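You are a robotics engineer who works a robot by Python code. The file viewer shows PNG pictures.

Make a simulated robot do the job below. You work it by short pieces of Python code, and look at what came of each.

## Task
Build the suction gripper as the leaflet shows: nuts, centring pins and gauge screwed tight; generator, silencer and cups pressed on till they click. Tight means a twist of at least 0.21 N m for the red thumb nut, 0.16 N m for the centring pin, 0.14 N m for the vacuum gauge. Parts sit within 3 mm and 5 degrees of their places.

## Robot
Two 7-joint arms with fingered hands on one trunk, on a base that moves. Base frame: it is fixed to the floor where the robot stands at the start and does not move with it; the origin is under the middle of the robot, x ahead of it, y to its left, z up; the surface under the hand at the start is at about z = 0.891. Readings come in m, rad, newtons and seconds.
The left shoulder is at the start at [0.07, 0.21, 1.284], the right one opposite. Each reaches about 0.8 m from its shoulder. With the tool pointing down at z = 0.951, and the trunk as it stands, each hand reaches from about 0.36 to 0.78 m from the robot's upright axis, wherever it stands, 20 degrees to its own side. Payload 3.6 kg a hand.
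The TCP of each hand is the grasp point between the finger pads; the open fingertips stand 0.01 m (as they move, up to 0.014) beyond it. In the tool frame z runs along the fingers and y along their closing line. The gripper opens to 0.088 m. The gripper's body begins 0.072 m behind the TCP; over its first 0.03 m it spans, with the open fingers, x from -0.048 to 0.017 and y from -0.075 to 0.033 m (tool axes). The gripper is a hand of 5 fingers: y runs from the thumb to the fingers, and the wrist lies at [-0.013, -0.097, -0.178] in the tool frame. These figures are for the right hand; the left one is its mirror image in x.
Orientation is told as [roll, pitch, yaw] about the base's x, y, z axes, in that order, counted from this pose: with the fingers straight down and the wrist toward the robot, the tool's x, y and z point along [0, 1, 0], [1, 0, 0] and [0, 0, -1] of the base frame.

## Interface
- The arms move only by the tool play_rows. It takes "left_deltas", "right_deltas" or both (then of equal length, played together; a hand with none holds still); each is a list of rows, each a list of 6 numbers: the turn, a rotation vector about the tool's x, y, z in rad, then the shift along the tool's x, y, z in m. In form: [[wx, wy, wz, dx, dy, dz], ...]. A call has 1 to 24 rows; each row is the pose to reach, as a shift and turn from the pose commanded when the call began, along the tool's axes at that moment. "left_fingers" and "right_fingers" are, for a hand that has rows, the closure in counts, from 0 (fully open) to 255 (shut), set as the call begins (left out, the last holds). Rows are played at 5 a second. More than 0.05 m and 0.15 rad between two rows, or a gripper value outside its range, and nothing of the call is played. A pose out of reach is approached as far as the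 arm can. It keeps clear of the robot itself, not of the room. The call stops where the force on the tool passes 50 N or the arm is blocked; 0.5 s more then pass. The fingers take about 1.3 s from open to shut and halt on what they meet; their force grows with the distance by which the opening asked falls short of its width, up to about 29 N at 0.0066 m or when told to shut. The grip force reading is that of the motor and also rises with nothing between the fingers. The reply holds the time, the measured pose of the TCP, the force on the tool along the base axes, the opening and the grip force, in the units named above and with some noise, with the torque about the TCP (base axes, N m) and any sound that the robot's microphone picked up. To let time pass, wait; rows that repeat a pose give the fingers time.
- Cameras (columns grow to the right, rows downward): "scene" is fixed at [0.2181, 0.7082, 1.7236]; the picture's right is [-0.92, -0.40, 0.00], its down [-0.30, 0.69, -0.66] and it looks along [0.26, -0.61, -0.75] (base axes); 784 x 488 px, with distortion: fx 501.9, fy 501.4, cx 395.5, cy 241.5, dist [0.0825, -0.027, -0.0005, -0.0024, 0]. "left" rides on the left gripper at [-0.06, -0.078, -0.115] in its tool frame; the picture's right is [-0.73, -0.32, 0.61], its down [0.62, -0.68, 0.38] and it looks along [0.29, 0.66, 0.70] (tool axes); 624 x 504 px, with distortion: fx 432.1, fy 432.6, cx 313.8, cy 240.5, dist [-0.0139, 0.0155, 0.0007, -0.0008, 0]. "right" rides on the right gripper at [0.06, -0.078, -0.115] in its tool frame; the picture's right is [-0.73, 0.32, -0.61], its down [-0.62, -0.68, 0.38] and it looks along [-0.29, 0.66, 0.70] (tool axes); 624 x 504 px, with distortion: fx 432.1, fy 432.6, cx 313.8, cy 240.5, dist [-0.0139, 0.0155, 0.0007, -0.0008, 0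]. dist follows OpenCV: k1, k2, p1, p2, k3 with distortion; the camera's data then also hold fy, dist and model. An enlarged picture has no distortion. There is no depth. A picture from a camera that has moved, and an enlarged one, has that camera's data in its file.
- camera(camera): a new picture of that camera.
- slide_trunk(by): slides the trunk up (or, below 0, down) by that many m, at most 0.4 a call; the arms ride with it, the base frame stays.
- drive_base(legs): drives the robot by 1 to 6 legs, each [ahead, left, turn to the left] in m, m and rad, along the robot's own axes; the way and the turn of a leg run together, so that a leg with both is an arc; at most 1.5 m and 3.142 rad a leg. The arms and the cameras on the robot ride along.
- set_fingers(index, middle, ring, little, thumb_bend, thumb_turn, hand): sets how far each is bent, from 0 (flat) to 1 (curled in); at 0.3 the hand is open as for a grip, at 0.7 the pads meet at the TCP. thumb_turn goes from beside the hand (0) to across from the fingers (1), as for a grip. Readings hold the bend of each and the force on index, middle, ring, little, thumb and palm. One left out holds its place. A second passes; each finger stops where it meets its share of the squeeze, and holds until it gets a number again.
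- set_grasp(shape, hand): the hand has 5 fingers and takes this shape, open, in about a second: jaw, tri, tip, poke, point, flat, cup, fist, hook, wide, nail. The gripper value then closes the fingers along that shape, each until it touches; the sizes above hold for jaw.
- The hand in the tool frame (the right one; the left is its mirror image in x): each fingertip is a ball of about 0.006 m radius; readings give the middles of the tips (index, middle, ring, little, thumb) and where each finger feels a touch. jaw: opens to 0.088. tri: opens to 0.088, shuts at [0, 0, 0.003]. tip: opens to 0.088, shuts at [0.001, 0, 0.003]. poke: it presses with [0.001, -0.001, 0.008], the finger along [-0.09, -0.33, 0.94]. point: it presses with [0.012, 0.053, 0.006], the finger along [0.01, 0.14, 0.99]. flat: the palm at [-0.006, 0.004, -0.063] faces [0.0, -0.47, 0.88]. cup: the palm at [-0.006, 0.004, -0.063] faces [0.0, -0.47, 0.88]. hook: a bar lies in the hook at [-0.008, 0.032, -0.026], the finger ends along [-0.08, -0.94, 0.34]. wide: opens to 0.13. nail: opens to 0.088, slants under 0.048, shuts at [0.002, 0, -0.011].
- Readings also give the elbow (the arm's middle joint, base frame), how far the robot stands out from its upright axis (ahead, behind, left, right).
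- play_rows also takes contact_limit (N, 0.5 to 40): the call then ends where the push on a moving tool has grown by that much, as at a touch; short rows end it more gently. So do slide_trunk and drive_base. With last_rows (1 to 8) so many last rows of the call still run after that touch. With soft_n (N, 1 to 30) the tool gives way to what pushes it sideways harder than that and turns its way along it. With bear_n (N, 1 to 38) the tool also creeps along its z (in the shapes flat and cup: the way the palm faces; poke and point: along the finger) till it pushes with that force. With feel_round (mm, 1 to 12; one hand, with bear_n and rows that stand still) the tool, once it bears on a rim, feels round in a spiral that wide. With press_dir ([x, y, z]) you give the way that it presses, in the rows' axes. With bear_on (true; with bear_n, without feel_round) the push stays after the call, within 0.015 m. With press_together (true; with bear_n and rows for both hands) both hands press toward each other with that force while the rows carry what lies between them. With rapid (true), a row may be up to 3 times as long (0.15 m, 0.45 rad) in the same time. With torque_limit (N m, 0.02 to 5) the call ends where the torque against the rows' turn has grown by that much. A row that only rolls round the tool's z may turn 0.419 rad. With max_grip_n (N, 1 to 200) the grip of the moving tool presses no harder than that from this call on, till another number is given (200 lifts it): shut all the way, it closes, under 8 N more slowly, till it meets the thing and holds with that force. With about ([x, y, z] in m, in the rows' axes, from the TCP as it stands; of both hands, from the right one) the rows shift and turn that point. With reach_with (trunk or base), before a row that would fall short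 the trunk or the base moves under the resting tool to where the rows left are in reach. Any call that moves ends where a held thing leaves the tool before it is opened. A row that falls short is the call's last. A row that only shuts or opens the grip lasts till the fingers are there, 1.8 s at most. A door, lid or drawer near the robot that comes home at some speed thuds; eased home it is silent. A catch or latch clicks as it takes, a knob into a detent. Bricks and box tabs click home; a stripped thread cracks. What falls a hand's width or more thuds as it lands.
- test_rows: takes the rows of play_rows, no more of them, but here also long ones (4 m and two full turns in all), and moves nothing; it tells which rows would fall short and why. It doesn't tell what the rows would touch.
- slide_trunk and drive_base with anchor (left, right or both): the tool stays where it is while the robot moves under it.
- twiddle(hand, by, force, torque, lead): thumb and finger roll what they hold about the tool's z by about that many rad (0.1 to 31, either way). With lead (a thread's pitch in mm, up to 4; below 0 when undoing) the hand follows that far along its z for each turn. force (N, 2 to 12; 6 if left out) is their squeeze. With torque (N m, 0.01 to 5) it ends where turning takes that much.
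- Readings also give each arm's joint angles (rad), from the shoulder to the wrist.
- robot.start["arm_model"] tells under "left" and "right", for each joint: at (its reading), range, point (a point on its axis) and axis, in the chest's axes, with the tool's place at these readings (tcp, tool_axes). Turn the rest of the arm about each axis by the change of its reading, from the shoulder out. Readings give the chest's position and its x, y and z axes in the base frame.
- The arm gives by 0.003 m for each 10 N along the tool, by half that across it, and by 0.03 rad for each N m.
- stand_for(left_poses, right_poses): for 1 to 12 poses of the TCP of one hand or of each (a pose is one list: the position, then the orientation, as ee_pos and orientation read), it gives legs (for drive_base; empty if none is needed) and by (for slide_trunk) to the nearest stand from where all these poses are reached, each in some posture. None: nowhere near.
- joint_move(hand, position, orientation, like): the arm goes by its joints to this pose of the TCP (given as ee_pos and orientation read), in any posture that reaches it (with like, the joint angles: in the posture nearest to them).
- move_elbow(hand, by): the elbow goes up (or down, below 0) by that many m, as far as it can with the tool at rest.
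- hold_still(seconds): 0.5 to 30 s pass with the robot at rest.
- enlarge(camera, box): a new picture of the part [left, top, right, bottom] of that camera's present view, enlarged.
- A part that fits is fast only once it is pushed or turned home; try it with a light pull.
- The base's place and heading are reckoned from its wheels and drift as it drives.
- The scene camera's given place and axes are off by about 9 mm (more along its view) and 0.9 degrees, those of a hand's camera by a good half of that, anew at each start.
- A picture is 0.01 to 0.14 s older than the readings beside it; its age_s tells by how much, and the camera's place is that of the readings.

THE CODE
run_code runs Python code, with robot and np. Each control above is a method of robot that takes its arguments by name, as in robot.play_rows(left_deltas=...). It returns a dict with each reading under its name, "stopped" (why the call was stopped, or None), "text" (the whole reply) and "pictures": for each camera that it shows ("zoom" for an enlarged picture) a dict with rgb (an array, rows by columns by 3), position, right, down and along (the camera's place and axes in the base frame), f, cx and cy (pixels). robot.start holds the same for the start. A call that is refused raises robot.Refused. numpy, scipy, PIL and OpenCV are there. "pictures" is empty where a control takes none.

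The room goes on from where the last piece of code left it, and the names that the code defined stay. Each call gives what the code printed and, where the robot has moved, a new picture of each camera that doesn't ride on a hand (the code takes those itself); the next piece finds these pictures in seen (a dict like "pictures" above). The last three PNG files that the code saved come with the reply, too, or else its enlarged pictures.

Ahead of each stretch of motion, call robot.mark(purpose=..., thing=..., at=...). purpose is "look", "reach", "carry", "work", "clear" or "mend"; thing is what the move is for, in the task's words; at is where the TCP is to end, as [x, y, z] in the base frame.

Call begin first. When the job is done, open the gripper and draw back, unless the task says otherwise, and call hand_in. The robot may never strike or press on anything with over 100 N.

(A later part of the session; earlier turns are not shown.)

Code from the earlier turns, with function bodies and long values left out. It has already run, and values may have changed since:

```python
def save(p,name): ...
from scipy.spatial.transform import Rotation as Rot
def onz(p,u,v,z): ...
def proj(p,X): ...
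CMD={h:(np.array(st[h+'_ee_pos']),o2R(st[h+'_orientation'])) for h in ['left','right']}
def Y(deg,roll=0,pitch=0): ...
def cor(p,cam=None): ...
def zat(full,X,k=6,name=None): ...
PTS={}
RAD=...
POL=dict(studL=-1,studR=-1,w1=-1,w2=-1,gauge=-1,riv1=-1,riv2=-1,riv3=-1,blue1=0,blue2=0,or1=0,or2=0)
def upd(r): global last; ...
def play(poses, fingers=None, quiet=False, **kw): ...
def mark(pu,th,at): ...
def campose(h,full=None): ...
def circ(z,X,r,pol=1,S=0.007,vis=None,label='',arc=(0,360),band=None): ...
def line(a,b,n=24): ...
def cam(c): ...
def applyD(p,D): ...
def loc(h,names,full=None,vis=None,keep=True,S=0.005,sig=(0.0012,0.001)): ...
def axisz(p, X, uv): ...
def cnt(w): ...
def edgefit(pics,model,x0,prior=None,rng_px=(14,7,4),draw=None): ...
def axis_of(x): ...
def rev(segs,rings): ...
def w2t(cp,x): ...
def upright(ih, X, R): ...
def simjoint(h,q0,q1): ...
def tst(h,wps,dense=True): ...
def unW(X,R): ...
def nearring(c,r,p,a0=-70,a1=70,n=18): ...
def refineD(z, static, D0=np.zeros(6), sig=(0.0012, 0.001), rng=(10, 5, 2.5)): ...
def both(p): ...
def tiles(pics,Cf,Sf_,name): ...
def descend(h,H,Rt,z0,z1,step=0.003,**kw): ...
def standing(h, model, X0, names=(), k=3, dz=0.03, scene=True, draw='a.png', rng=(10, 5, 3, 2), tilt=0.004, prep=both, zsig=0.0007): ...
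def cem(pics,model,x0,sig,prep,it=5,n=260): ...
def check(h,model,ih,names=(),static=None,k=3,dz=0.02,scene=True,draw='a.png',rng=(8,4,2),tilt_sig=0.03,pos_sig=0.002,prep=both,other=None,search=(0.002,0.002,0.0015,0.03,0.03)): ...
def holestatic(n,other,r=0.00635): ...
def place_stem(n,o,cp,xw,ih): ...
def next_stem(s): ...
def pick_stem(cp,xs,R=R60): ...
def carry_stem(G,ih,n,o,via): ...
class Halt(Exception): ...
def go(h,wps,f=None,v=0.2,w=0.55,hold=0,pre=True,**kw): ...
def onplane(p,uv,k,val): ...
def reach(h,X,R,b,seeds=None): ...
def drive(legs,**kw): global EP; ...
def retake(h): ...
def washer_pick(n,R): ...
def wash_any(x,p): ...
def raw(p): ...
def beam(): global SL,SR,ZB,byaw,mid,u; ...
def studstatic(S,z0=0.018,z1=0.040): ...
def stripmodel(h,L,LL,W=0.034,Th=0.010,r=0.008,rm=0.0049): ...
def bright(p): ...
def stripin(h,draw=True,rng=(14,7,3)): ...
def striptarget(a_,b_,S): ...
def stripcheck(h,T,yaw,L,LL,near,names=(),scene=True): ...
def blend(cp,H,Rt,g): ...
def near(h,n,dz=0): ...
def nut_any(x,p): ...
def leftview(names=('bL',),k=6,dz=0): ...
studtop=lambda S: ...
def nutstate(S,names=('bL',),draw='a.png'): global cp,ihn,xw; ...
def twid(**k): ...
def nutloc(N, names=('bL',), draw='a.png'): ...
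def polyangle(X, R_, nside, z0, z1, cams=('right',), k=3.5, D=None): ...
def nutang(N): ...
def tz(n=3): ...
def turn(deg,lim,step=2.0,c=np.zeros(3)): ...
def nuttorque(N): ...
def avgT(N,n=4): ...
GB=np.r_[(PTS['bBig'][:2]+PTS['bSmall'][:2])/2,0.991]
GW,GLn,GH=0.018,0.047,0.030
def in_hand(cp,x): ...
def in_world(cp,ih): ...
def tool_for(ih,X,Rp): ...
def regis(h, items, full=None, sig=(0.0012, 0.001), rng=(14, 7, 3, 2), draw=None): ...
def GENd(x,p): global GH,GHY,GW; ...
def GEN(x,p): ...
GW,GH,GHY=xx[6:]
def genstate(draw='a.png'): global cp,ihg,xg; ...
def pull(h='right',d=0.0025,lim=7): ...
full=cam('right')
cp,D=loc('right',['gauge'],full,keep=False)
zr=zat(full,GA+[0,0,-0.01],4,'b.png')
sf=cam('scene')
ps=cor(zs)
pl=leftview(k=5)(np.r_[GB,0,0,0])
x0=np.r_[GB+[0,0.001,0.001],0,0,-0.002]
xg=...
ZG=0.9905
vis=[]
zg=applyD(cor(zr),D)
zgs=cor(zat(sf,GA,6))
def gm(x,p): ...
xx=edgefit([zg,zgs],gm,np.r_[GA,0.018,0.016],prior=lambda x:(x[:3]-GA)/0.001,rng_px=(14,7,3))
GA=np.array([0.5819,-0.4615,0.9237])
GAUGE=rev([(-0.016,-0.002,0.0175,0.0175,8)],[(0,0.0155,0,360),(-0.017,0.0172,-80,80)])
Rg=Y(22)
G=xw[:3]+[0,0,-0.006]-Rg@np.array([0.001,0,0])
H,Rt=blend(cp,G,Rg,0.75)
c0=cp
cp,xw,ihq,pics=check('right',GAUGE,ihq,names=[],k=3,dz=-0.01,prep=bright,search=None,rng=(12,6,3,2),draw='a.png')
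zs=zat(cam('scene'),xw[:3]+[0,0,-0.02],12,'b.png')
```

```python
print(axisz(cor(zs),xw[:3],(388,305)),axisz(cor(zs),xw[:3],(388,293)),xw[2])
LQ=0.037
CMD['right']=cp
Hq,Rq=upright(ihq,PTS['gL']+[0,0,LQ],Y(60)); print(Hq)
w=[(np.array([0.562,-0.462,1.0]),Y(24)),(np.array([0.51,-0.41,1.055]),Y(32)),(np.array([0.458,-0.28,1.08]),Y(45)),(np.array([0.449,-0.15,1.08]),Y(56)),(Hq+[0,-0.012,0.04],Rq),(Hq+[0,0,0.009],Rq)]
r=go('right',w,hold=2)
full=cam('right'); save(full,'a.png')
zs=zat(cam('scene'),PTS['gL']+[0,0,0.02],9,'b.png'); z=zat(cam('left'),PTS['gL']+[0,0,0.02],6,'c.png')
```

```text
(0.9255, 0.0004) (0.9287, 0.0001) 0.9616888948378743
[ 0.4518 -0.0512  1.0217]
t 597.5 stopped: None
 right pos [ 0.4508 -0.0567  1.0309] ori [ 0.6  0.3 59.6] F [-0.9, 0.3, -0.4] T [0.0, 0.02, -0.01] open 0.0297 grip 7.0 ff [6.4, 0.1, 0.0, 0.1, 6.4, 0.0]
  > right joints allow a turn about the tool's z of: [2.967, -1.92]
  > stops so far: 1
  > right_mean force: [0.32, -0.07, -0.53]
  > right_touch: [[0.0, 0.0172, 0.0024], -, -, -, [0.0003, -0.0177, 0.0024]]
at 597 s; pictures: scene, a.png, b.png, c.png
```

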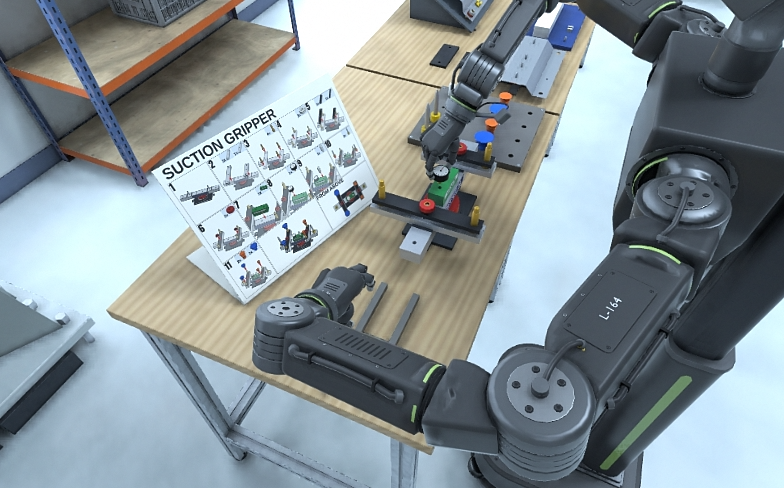

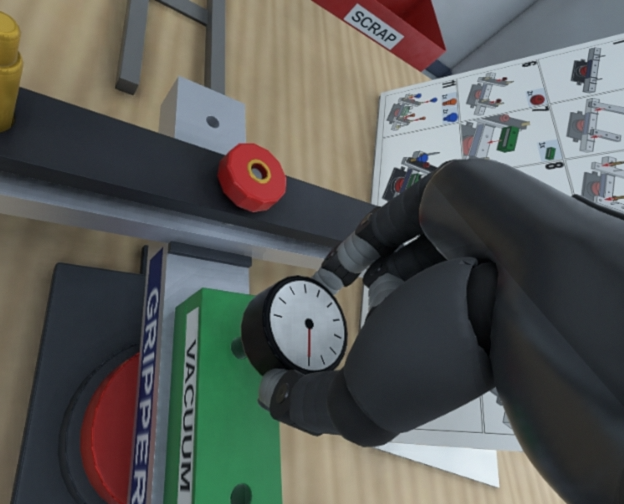

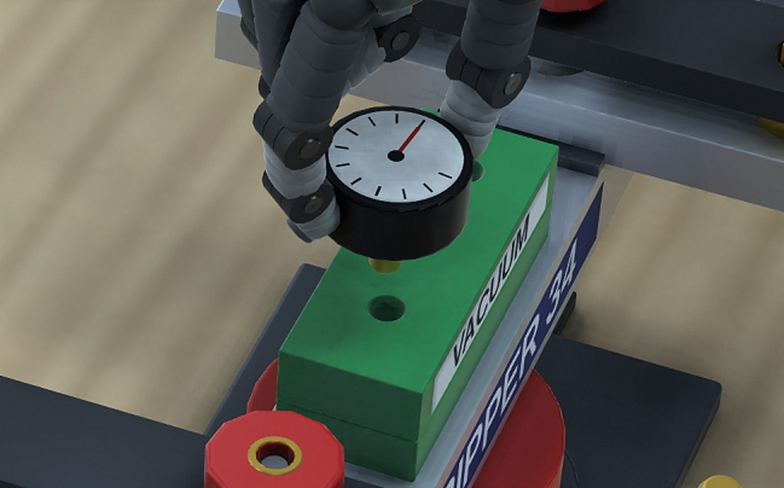

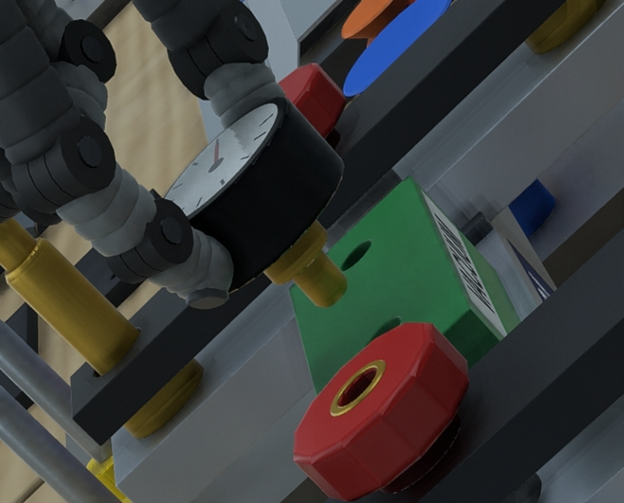

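```python
LQ=0.034
GAUGES=rev([(-0.016,-0.002,0.0175,0.0175,8),(-0.0325,-0.029,0.004,0.004,6)],[(0,0.0155,0,360),(-0.017,0.0172,-80,80)])
GAUGEL=rev([(-0.032,-0.025,0.004,0.004,8)],[(0,0.0155,0,360),(-0.017,0.0172,-60,60)])
def gauge_any(x,p): return {'right':GAUGE,'scene':GAUGES,'left':GAUGEL}[p['cam']](x,p)
def gaugestate(names=('gR','bL'),draw='a.png'):
    global cp,xw,ihq,pics
    cp,xw,ihq,pics=check('right',gauge_any,ihq,names=list(names),k=3,dz=-0.012,search=None,tilt_sig=0.03,pos_sig=0.0015,rng=(12,6,3,2),other=leftview(dz=-0.015),draw=draw,prep=bright); print('stub tip from hole',((xw[:3]-LQ*axis_of(xw)-PTS['gL'])*1e3).round(1))
gaugestate()
pl=pics[2]; save(pl,'b.png')
for L in (0.032,0.034,0.036): print(proj(pl,xw[:3]-L*axis_of(xw)))
```

```text
r gR d [-0.2 -0.4] r 4.52 res 0.05  | r bL d [ 0.3 -0.2] r 4.38 res 0.02  | 
loc right 2 D [ 0.3 -0.7 -1.   0.  -0.3  0.3] res 0.9 tool [ 0.4525 -0.053   1.0314] [ 0.49  0.37 59.7 ]
l bL d [0.2 3.2] r 4.29 res 0.07  | 
loc left 1 D [ 0.7 -0.2 -0.1 -0.4 -1.2 -0.1] res 1.2 tool [0.4505 0.3302 1.0691] [ -0.28 -19.94 -89.76]
D [ 0.2 -0.7 -1.  -0.1 -0.3  0.4] part [ 0.4499 -0.0524  1.0368] tilt [-1.1  0.9] in hand [ 0.0026 -0.0008 -0.0057] [ 0.0332 -0.003  -0.9994]
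stub tip from hole [ 2.  -1.6 11.9]
[[372.0721 332.1162]]
[[378.868  339.6045]]
[[385.6392 347.0657]]
at 597 s; pictures: a.png, b.png
```

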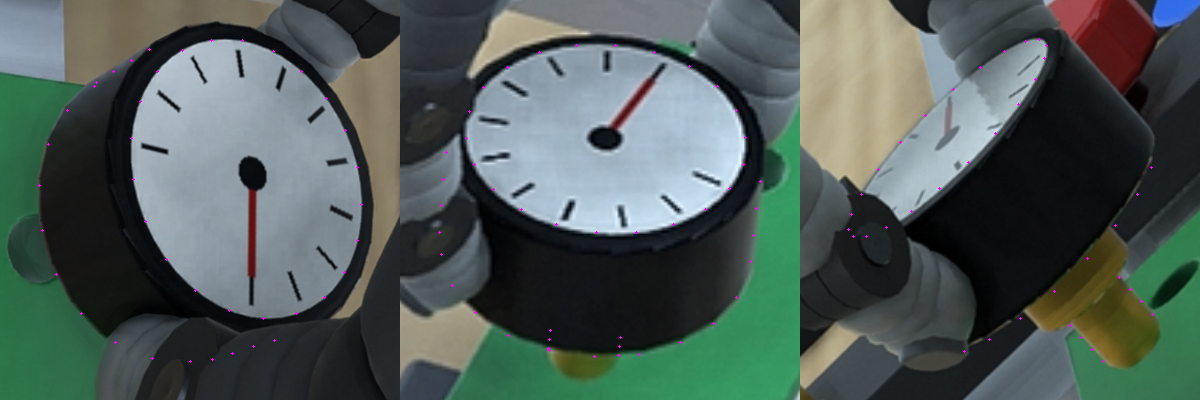

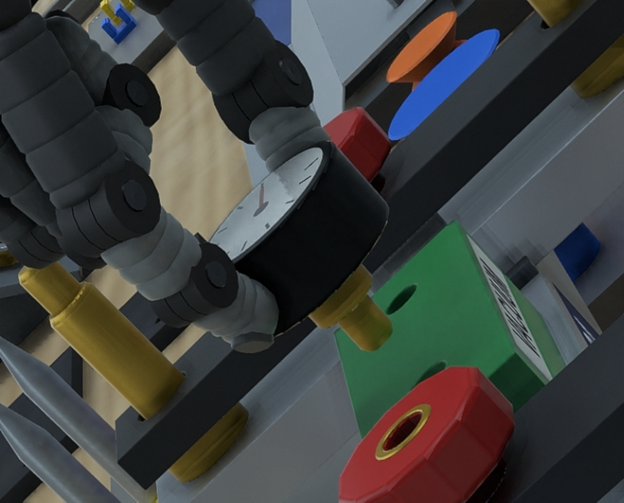

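```python
CMD['right']=cp; H,Rt=blend(cp,*upright(ihq,PTS['gL']+[0,0,LQ],cp[1]),0.7)
r=play({'right':[(H+[0,0,z_],Rt) for z_ in (0.010,0.007,0.0045,0.003,0.003)]})
gaugestate()
```

```text
t 598.6 stopped: None
 right pos [ 0.4502 -0.0562  1.0204] ori [ 1.7  0.2 59.6] F [-0.2, 0.3, 0.4] T [-0.04, 0.02, -0.01] open 0.0297 grip 7.3 ff [6.4, 0.1, 0.0, 0.0, 6.3, 0.0]
  > right joints allow a turn about the tool's z of: [2.967, 0.0]
  > stops so far: 1
  > right_touch: [[0.0003, 0.0172, 0.003], -, -, -, [0.0006, -0.0178, 0.003]]
gR out | r bL d [1.2 2.2] r 4.40 res 0.02  | 
loc right 1 D [-0.4 -0.4 -0.2 -1.   1.1  0.1] res 1.1 tool [ 0.4519 -0.0523  1.0209] [ 1.55  0.21 59.76]
l bL d [0.4 3.1] r 4.29 res 0.05  | 
loc left 1 D [ 0.7 -0.1 -0.1 -0.3 -1.2 -0.1] res 1.2 tool [0.4505 0.3302 1.0691] [ -0.28 -19.94 -89.76]
D [-0.5 -0.3 -0.2 -0.9  1.3 -0. ] part [ 0.4493 -0.0521  1.0269] tilt [-0.2  0.3] in hand [ 0.0027 -0.0009 -0.0059] [ 0.0329 -0.0005 -0.9995]
stub tip from hole [ 0.8 -1.   1.9]
at 599 s; pictures: scene, a.png
```

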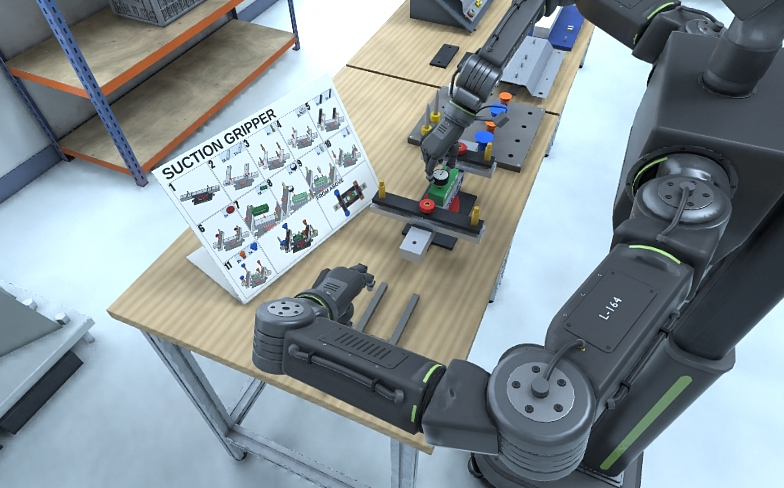

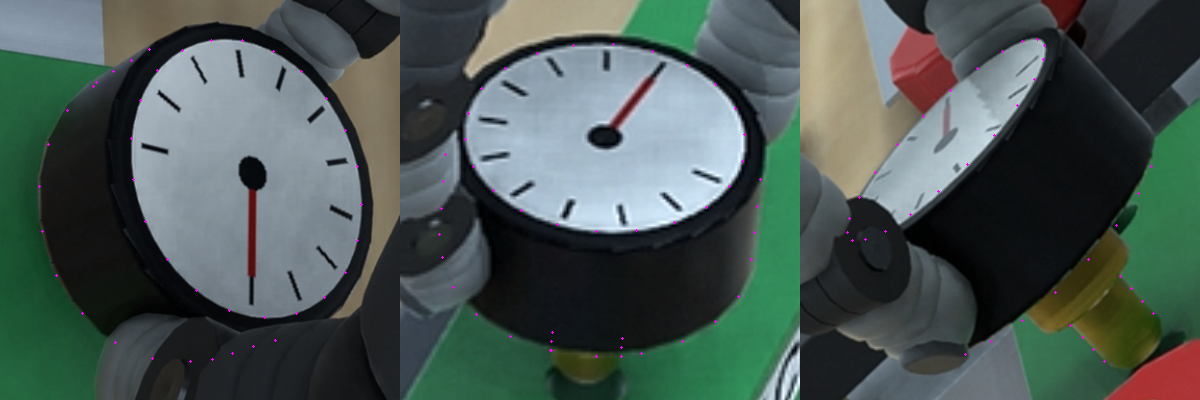

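```python
CMD['right']=cp; H,Rt=blend(cp,*upright(ihq,PTS['gL']+[0,0,LQ],cp[1]),0.6)
r=descend('right',H,Rt,0.0019,-0.010,step=0.0015,contact_limit=2.5)
gaugestate(names=('bL',))
```

```text
t 600.7 stopped: stopped in row 8 (right hand): the force on the tool changed by as much as was asked; the commanded pose now lies on the row's line, as far along as the tool got
 right pos [ 0.45   -0.055   1.0138] ori [ 1.6  0.2 59.6] F [0.5, -0.6, -1.7] T [0.02, -0.01, -0.01] open 0.0296 grip 7.1 ff [6.7, 0.0, 0.1, 0.0, 6.3, 0.0]
  > right joints allow a turn about the tool's z of: [2.967, 0.0]
  > stops so far: 1
  > stopped in row 8 (right hand): the force on the tool changed by as much as was asked; the commanded pose now lies on the row's line, as far along as the tool got
  > right_touch: [[0.0009, 0.0174, 0.003], -, -, -, [0.0011, -0.0178, 0.0032]]
r bL d [-0.6  0.5] r 4.38 res 0.02  | 
loc right 1 D [-0.2  0.2  0.   0.5  0.5  0.2] res 0.5 tool [ 0.4508 -0.0518  1.0136] [ 1.43  0.21 59.7 ]
l bL d [0.3 2.9] r 4.29 res 0.07  | 
loc left 1 D [ 0.7 -0.2 -0.1 -0.3 -1.1 -0.1] res 1.1 tool [0.4507 0.3301 1.069 ] [ -0.29 -19.93 -89.76]
D [-0.2  0.2  0.   0.5  0.6  0.6] part [ 0.4486 -0.0511  1.0187] tilt [-0.5 -0.2] in hand [ 0.0026 -0.0007 -0.0053] [ 0.0315 -0.0107 -0.9994]
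stub tip from hole [ 0.4  0.3 -6.3]
at 601 s; pictures: scene, a.png
```

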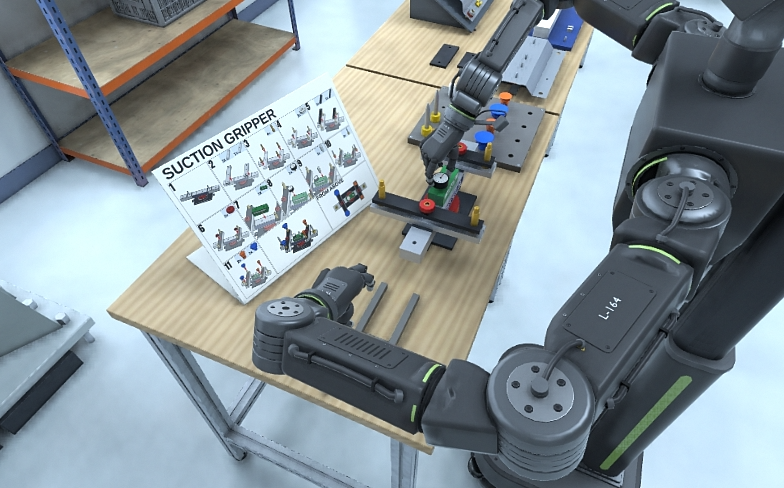

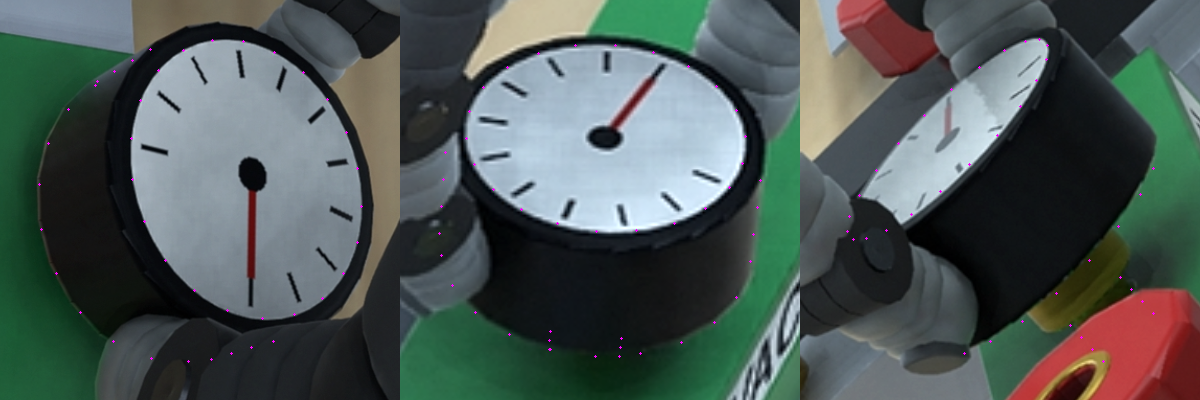

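```python
mark('work','vacuum gauge',[0.4486,-0.0513,1.010])
r=twid(by=8.0,force=6,torque=0.07,lead=1.4)
gaugestate(names=('bL',))
```

```text
t 627.0 stopped: None
 right pos [ 0.4502 -0.0548  1.0105] ori [ 1.6  0.2 59.6] F [-0.4, 0.6, -1.0] T [0.0, 0.05, -0.02] open 0.0381 grip 0.0 ff [0.1, 0.0, 0.0, 0.0, 0.0, 0.0]
  > stops so far: 1
  > fingers rolled: 7.976
  > strokes: 13
r bL d [-0.5 -0.5] r 4.33 res 0.02  | 
loc right 1 D [ 0.1  0.1  0.1  0.4 -0.2  0. ] res 0.4 tool [ 0.4519 -0.0505  1.0108] [ 1.51  0.21 59.73]
l bL d [0.3 3. ] r 4.29 res 0.07  | 
loc left 1 D [ 0.7 -0.2 -0.1 -0.3 -1.2 -0.1] res 1.2 tool [0.4505 0.3302 1.0691] [ -0.29 -19.95 -89.76]
D [-0.1  0.2  0.   0.7  0.3 -0.4] part [ 0.4485 -0.0509  1.0172] tilt [0.2 0.1] in hand [ 0.0033 -0.0015 -0.006 ] [ 0.0242 -0.0011 -0.9997]
stub tip from hole [-0.1  0.3 -7.8]
at 627 s; pictures: scene, a.png
```

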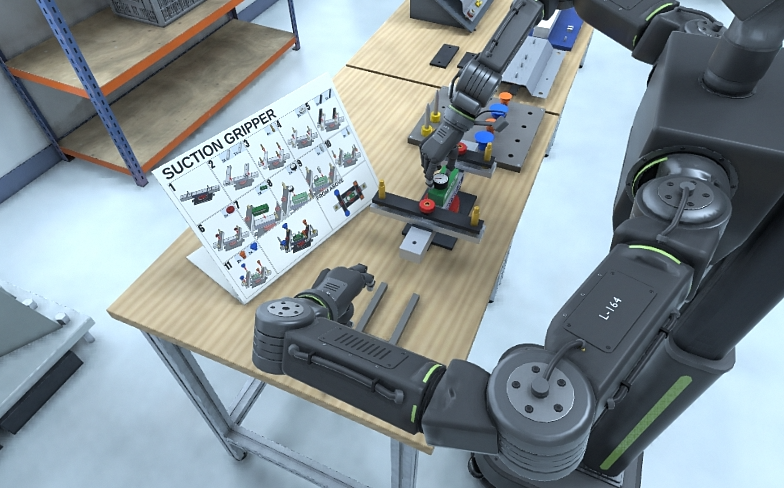

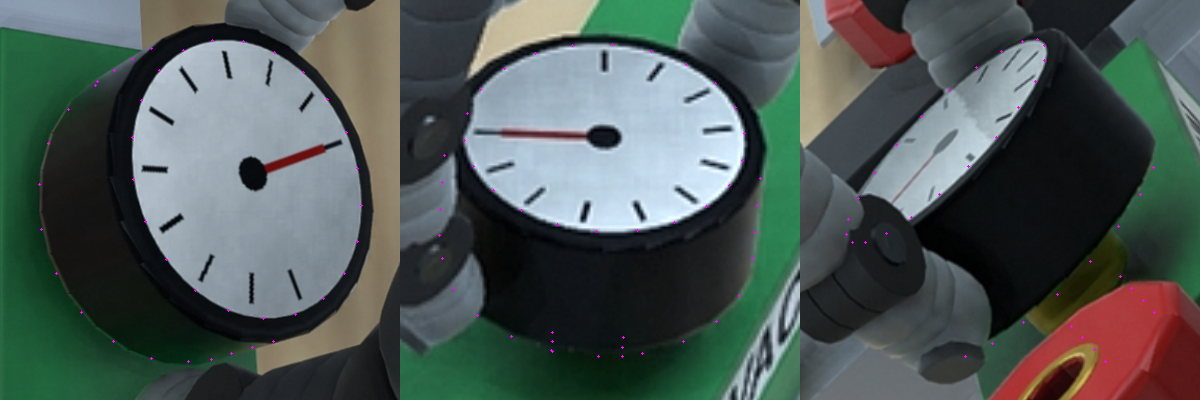

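```python
r=twid(by=14.0,force=6,torque=0.07,lead=1.0)
gaugestate(names=('bL',))
```

```text
t 651.7 stopped: the twist at the wrist rose to the torque asked for
 right pos [ 0.4497 -0.0556  1.0113] ori [ 1.7  0.2 59.6] F [0.8, -1.3, 0.0] T [-0.01, -0.01, 0.0] open 0.0397 grip 0.1 ff [0.1, 0.0, 0.0, 0.1, 0.1, 0.1]
  > heard: pop
  > stops so far: 1
  > fingers rolled: 6.894
  > strokes: 11
  > stopped: the twist at the wrist rose to the torque asked for
  > right_mean force: [-0.13, -0.59, 0.15]
r bL d [ 0.2 -1. ] r 4.36 res 0.03  | 
loc right 1 D [ 0.3 -0.1  0.  -0.1 -0.6 -0.2] res 0.6 tool [ 0.4512 -0.0521  1.011 ] [ 1.57  0.28 59.67]
l bL d [0.3 3. ] r 4.32 res 0.07  | 
loc left 1 D [ 0.7 -0.2 -0.1 -0.3 -1.2 -0.1] res 1.2 tool [0.4506 0.3301 1.0689] [ -0.3  -19.94 -89.76]
D [ 0.2 -0.   0.  -0.  -0.6  0.4] part [ 0.448  -0.0508  1.0169] tilt [-0.  0.] in hand [ 0.0039 -0.0009 -0.0062] [ 0.0278 -0.0041 -0.9996]
stub tip from hole [-0.5  0.4 -8.1]
at 652 s; pictures: scene, a.png
```

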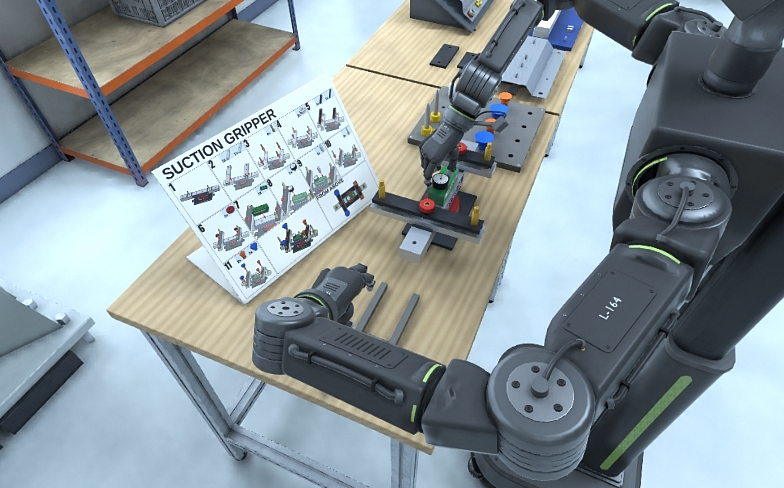

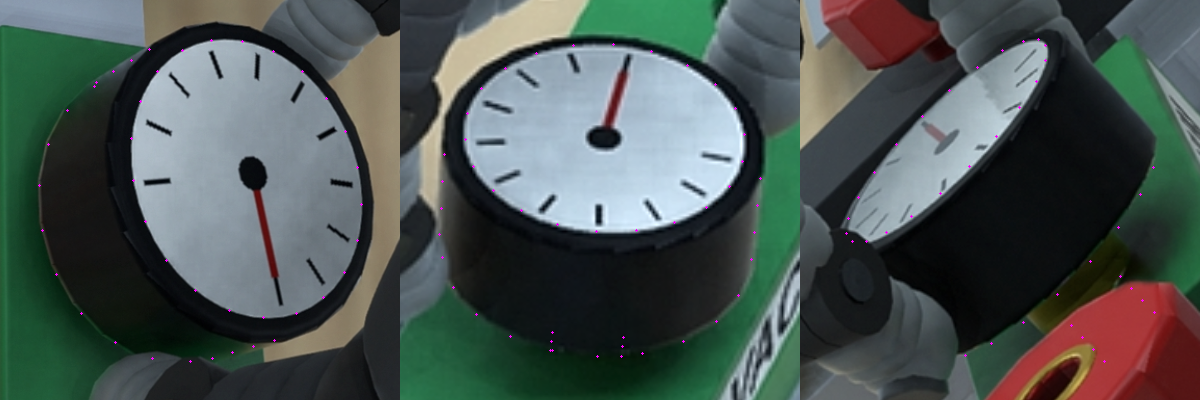

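```python
sf=cam('scene'); zs=zat(sf,GB+[0,0.02,-0.01],10,'b.png'); ps=cor(zs); ps['sc']=1.3
full=cam('right'); cp2,D=loc('right',['bL'],full,keep=False); save(full,'c.png')
pl=leftview(k=5)(np.r_[GB,0,0,0])
def GEN2(x,p):
    R=Rot.from_rotvec(x[3:6]).as_matrix()
    if p['cam']=='right': L=[line([-GW,GLn,0],[0.0,GLn,0]),line([-GW,GLn,0],[-GW,0.0,0]),line([-GW,GLn,-GH],[-GW,0.0,-GH]),line([-GW,GLn,0],[-GW,GLn,-GH],10)]
    elif p['cam']=='scene': L=[line([-GW,GLn,0],[GW,GLn,0]),line([-GW,GLn,0],[-GW,-0.03,0]),line([-GW,GLn,0],[-GW,GLn,-GH],10),line([-GW,GLn,-GH],[0.0,GLn,-GH]),line([-GW,GLn,-GH],[-GW,-0.03,-GH])]
    else: L=[line([-GW,GLn,0],[-GW,-0.03,0]),line([-GW,GLn,0],[-0.008,GLn,0])]
    return [C@R.T+x[:3] for C in L]
pr=applyD(cor(zat(full,GB+[-0.018,0.02,-0.015],2.5)),D)
x0=np.r_[0.4484,-0.0743,0.991,0,0,-0.006]
pics=[pr,ps,pl]
x2=edgefit(pics,GEN2,x0,prior=lambda x:np.r_[(x[:3]-x0[:3])/[0.0005,0.0005,0.003],(x[3:]-x0[3:])/0.02],rng_px=(14,7,3)); print(x2[:3],np.degrees(x2[3:]))
tiles(pics,lambda p:GEN2(x0,p),lambda p:[],'a.png')
```

```text
r bL d [ 0.2 -1. ] r 4.36 res 0.03  | 
loc right 1 D [ 0.3 -0.1  0.  -0.1 -0.6 -0.2] res 0.6 tool [ 0.4512 -0.0521  1.011 ] [ 1.57  0.28 59.67]
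l bL d [0.3 3. ] r 4.31 res 0.07  | 
loc left 1 D [ 0.7 -0.2 -0.1 -0.3 -1.2 -0.1] res 1.2 tool [0.4506 0.3301 1.0689] [ -0.3  -19.94 -89.76]
[ 0.447  -0.074   0.9919] [ 0.3892 -2.0534  0.1509]
at 652 s; pictures: b.png, c.png, a.png
```

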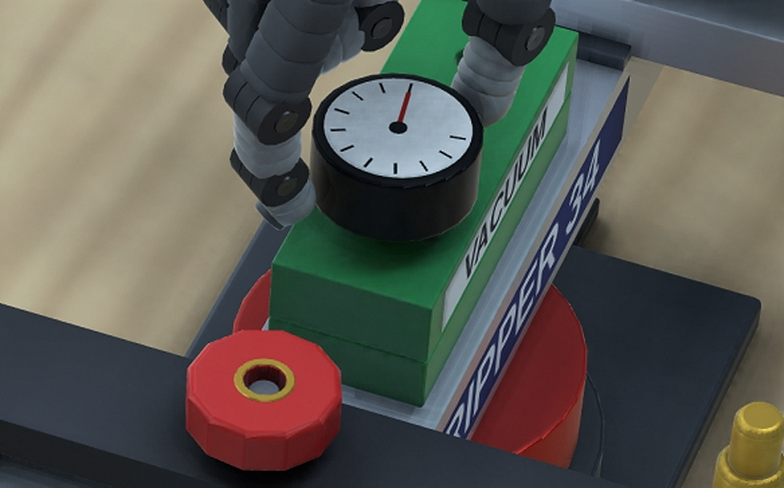

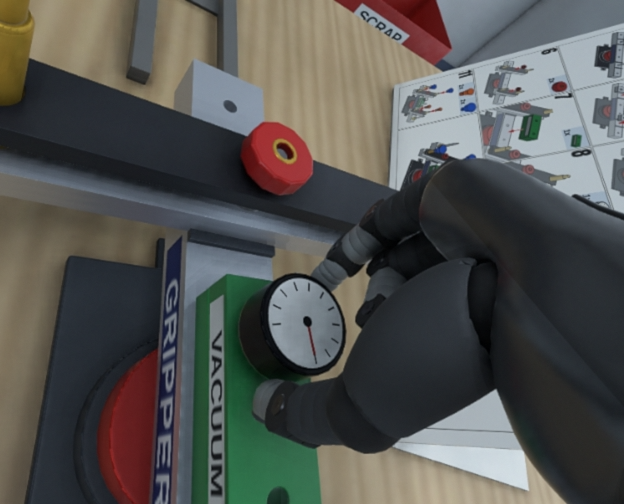

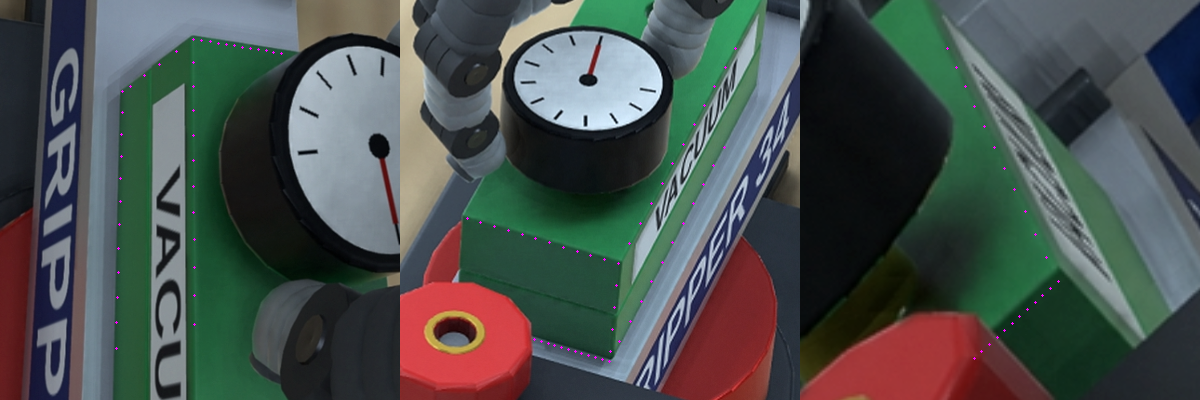

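```python
QC=np.array([0.4485,-0.0511,1.0168])
CMD['right']=cp
mark('mend','generator',QC+[0,0,-0.006])
go('right',[(QC+[0,0,0.014],Y(66))],v=0.06,hold=1)
r=upd(robot.set_grasp(shape='tri',hand='right'))
cp,xw=standing('right',gauge_any,QC,names=('bL',),k=3,dz=-0.008,prep=bright,tilt=0.02); print('gauge in tool',w2t(cp,xw))
```

```text
t 653.0 stopped: None
 right pos [ 0.4461 -0.0542  1.0307] ori [ 0.3 -0.3 65.8] F [-0.1, 0.6, 0.7] T [-0.01, -0.04, 0.0] open 0.0404 grip 0.0 ff [0.1, 0.0, 0.0, 0.0, 0.1, 0.0]
  > right joints allow a turn about the tool's z of: [3.142, 0.0]
  > stops so far: 1
r bL d [-1.7  0.6] r 4.37 res 0.02  | 
loc right 1 D [-0.4  0.5  0.   1.2  0.9  0.4] res 1.2 tool [ 0.4479 -0.0508  1.0316] [ 0.13 -0.24 66.12]
D [-0.4  0.5  0.1  1.1  0.9  0.9] part [ 0.4481 -0.0507  1.0169] d [-0.4  0.4  0.1] tilt [-0.3  0.2] tool [ 0.4482 -0.0505  1.0312]
gauge in tool (array([-0.    , -0.0003,  0.0143]), array([ 0.0083,  0.005 , -1.    ]))
at 654 s; pictures: scene, a.png
```

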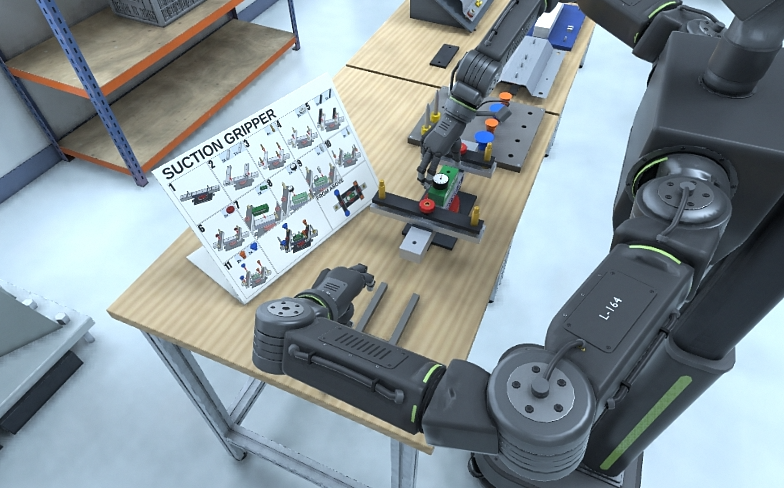

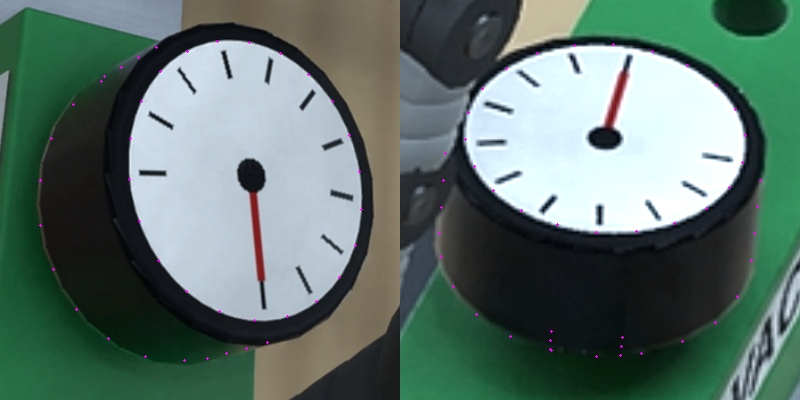

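```python
CMD['right']=cp; G=np.r_[cp[0][:2],xw[2]-0.004]; Rg=cp[1]
go('right',[(G,Rg)],f=cnt(0.046),v=0.03,hold=1)
r=play({'right':[CMD['right']]*4},fingers={'right':255},max_grip_n=20)
r=play({'right':[CMD['right']]*7},bear_n=15)
ihq=w2t(campose('right'),np.r_[xw[:2],xw[2]-0.001,0,0]); gaugestate(names=('bL',))
```

```text
t 655.5 stopped: None
 right pos [ 0.4482 -0.0551  1.0137] ori [ 0.3 -0.3 65.8] F [-0.9, 0.4, -0.3] T [-0.01, 0.0, 0.01] open 0.0450 grip 0.2 ff [0.0, 0.1, 0.0, 0.0, 0.0, 0.0]
  > right joints allow a turn about the tool's z of: [3.142, 0.0]
  > stops so far: 1
t 657.4 stopped: None
 right pos [ 0.4482 -0.0552  1.0136] ori [ 0.3 -0.3 65.9] F [0.2, 0.4, -0.4] T [-0.03, -0.01, 0.04] open 0.0265 grip 19.4 ff [8.9, 9.0, 0.0, 0.0, 18.3, 0.0]
  > right joints allow a turn about the tool's z of: [3.142, 0.0]
  > stops so far: 1
  > right_mean force: [-0.11, 0.11, 0.08]
  > right_touch: [[0.0057, 0.0166, 0.0027], [-0.0069, 0.0155, 0.0037], -, -, [-0.0002, -0.018, 0.0021]]
t 659.1 stopped: None
 right pos [ 0.4471 -0.0545  1.0085] ori [ 0.1 -0.5 65.9] F [0.7, -0.9, 16.0] T [-0.05, -0.01, -0.05] open 0.0272 grip 20.2 ff [9.3, 11.0, 0.0, 0.0, 20.6, 0.0]
  > right joints allow a turn about the tool's z of: [3.142, 0.0]
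  > stops so far: 1
  > right_mean force: [0.45, -0.48, 11.99]
  > right_touch: [[0.0063, 0.0162, 0.0034], [-0.0072, 0.0161, 0.003], -, -, [0.0006, -0.0177, 0.0016]]
r bL d [-1.1  1.4] r 4.37 res 0.02  | 
loc right 1 D [-0.5  0.3  0.   0.7  1.2  0.4] res 1.2 tool [ 0.4476 -0.0502  1.0095] [ 0.12 -0.42 65.97]
l bL d [-0.2  2.8] r 4.32 res 0.07  | 
loc left 1 D [ 0.5 -0.3 -0.1 -0.5 -0.9 -0. ] res 0.9 tool [0.4497 0.3314 1.0702] [ -0.26 -19.92 -89.82]
D [-0.4  0.3  0.   0.9  0.9  0.7] part [ 0.4482 -0.0507  1.0159] tilt [-0.  -0.2] in hand [-0.0006 -0.0006 -0.0063] [ 0.0012  0.0042 -1.    ]
stub tip from hole [-0.4  0.7 -9.1]
at 659 s; pictures: scene, a.png
```

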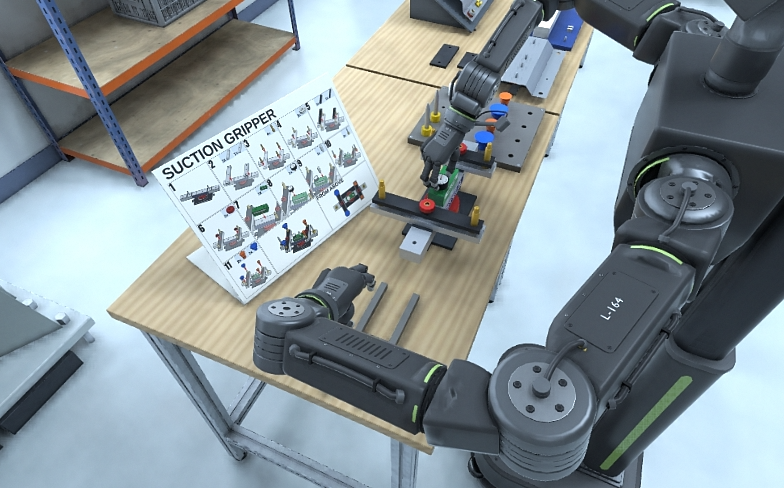

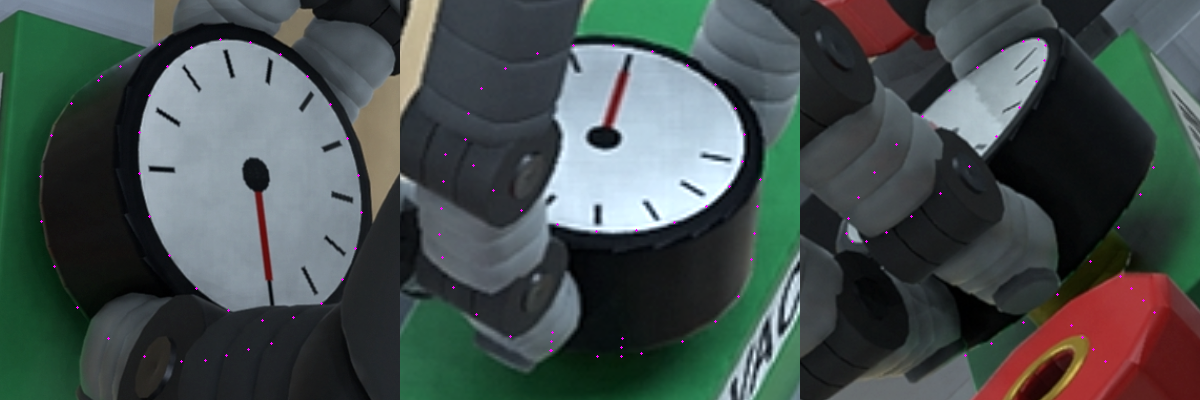

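```python
r=pull(d=0.0095)
gaugestate(names=('bL',))
```

```text
pull: F [0.2, 0.9, 0.3] [0.14, 0.28, -0.11] dz 2.0 []
r bL d [-1.6  0.9] r 4.34 res 0.02  | 
loc right 1 D [-0.4  0.4  0.1  1.1  1.1  0.5] res 1.1 tool [ 0.4481 -0.05    1.0118] [ 0.22 -0.26 65.96]
l bL d [-0.8  1.4] r 4.34 res 0.07  | 
loc left 1 D [ 0.1 -0.4 -0.  -0.7 -0.1  0.1] res 0.7 tool [0.4498 0.3312 1.0699] [ -0.24 -19.96 -89.67]
D [-0.5  0.6  0.   1.8  1.2 -0. ] part [ 0.4482 -0.0513  1.0177] tilt [ 0.2 -0.4] in hand [-0.0002 -0.0009 -0.0053] [-0.0017  0.0002 -1.    ]
stub tip from hole [-0.5  0.2 -7.3]
at 660 s; pictures: scene, a.png
```

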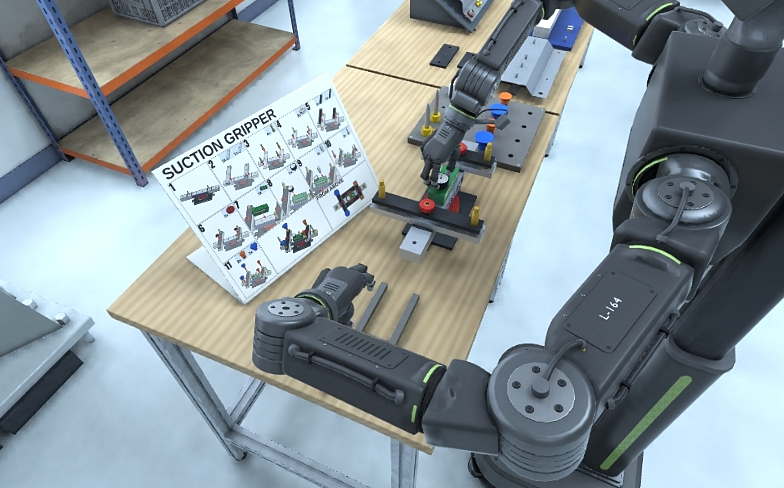

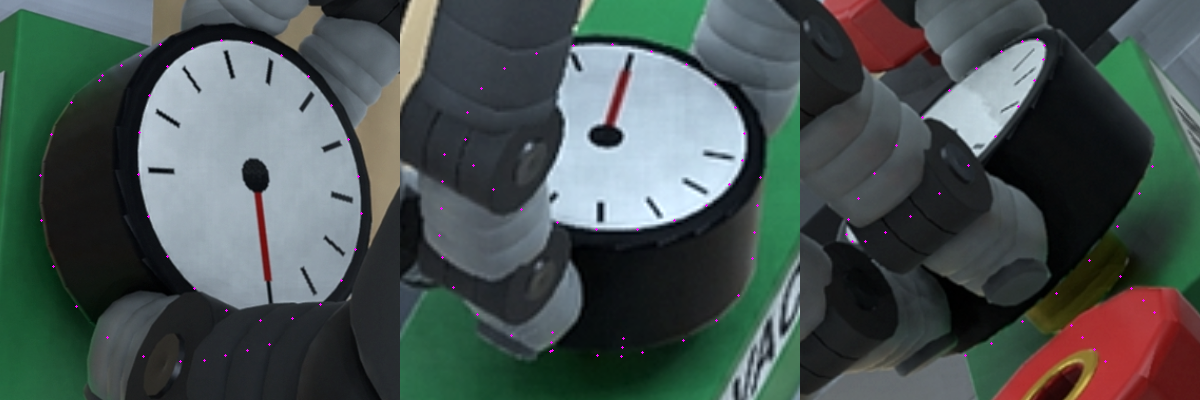

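```python
r=pull(d=0.007)
gaugestate(names=('bL',))
zs=zat(cam('scene'),GB+[0,0.0,-0.005],8,'b.png')
```

```text
pull: F [0.4, -0.6, -1.8] [0.12, 0.2, -1.99] dz 8.2 []
r bL d [0.2 0.9] r 4.38 res 0.03  | 
loc right 1 D [-0.2 -0.1 -0.  -0.2  0.5  0.1] res 0.5 tool [ 0.4486 -0.0512  1.0196] [ 0.27 -0.25 66.09]
l bL d [-0.8  1.5] r 4.32 res 0.06  | 
loc left 1 D [ 0.  -0.4 -0.  -0.7 -0.1  0.1] res 0.7 tool [0.45   0.3312 1.0696] [ -0.28 -19.96 -89.66]
D [-0.1 -0.  -0.1 -0.   0.3  0.2] part [ 0.4491 -0.0517  1.0243] tilt [ 0.6 -0.9] in hand [-0.0006 -0.0005 -0.0046] [-0.0108 -0.0065 -0.9999]
stub tip from hole [ 0.3  0.2 -0.7]
at 661 s; pictures: scene, a.png, b.png
```

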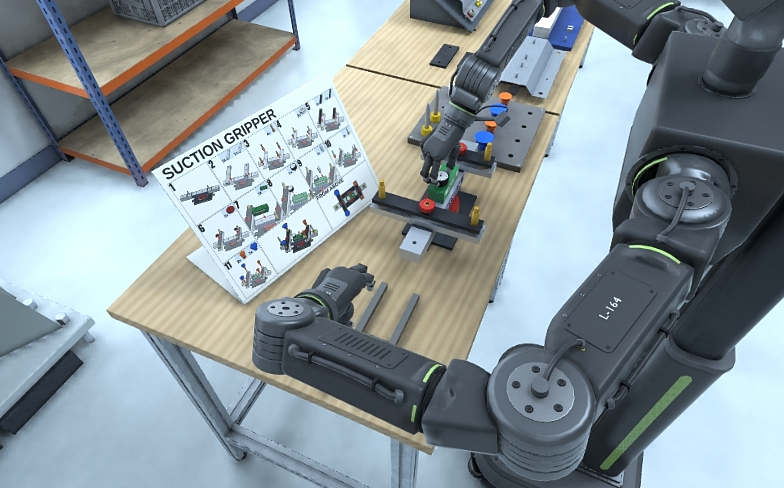

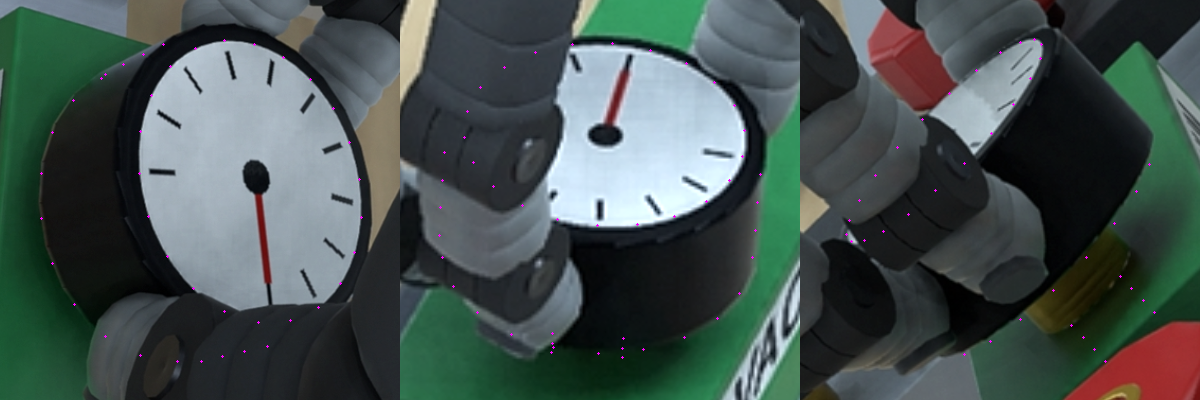

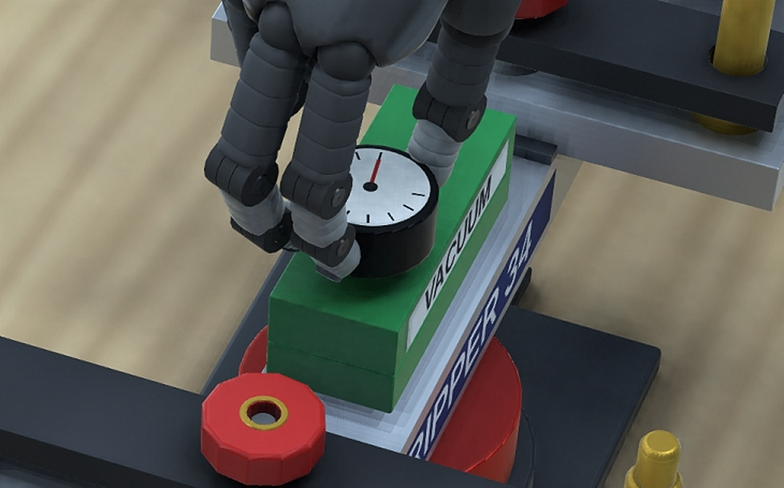

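```python
c0=CMD['right']
r=play({'right':[(c0[0]+[0,0,-z_],c0[1]) for z_ in (0.002,0.004,0.0065)]},quiet=True)
r=play({'right':[CMD['right']]*8},bear_n=20,max_grip_n=24)
gaugestate(names=('bL',))
```

```text
t 664.1 stopped: None
 right pos [ 0.4467 -0.0529  1.0102] ori [ 0.2 -0.5 66. ] F [-1.1, -1.8, 17.5] T [-0.02, 0.03, 0.03] open 0.0249 grip 23.7 ff [11.9, 11.7, 0.0, 0.0, 25.7, 0.0]
  > right joints allow a turn about the tool's z of: [3.142, 0.0]
  > stops so far: 1
  > right_mean force: [-0.34, -1.45, 13.55]
  > right_touch: [[0.0059, 0.0163, 0.0028], [-0.0071, 0.0149, 0.0029], -, -, [0.0002, -0.0188, 0.0015]]
r bL d [-1.6 -0.6] r 4.33 res 0.02  | 
loc right 1 D [-0.1  0.5  0.1  1.2  0.2  0.2] res 1.2 tool [ 0.4484 -0.0491  1.0089] [ 0.06 -0.5  66.02]
l bL d [-1.1  1.6] r 4.33 res 0.06  | 
loc left 1 D [ 0.  -0.5 -0.  -0.9 -0.   0.1] res 0.9 tool [0.4492 0.3303 1.0697] [ -0.32 -19.96 -89.72]
D [-0.1  0.5  0.1  1.5  0.1  0.1] part [ 0.4481 -0.0503  1.0159] tilt [ 0.2 -0.1] in hand [-0.0001 -0.0012 -0.0066] [-0.0028  0.0076 -1.    ]
stub tip from hole [-0.6  1.1 -9.1]
at 664 s; pictures: scene, a.png
```

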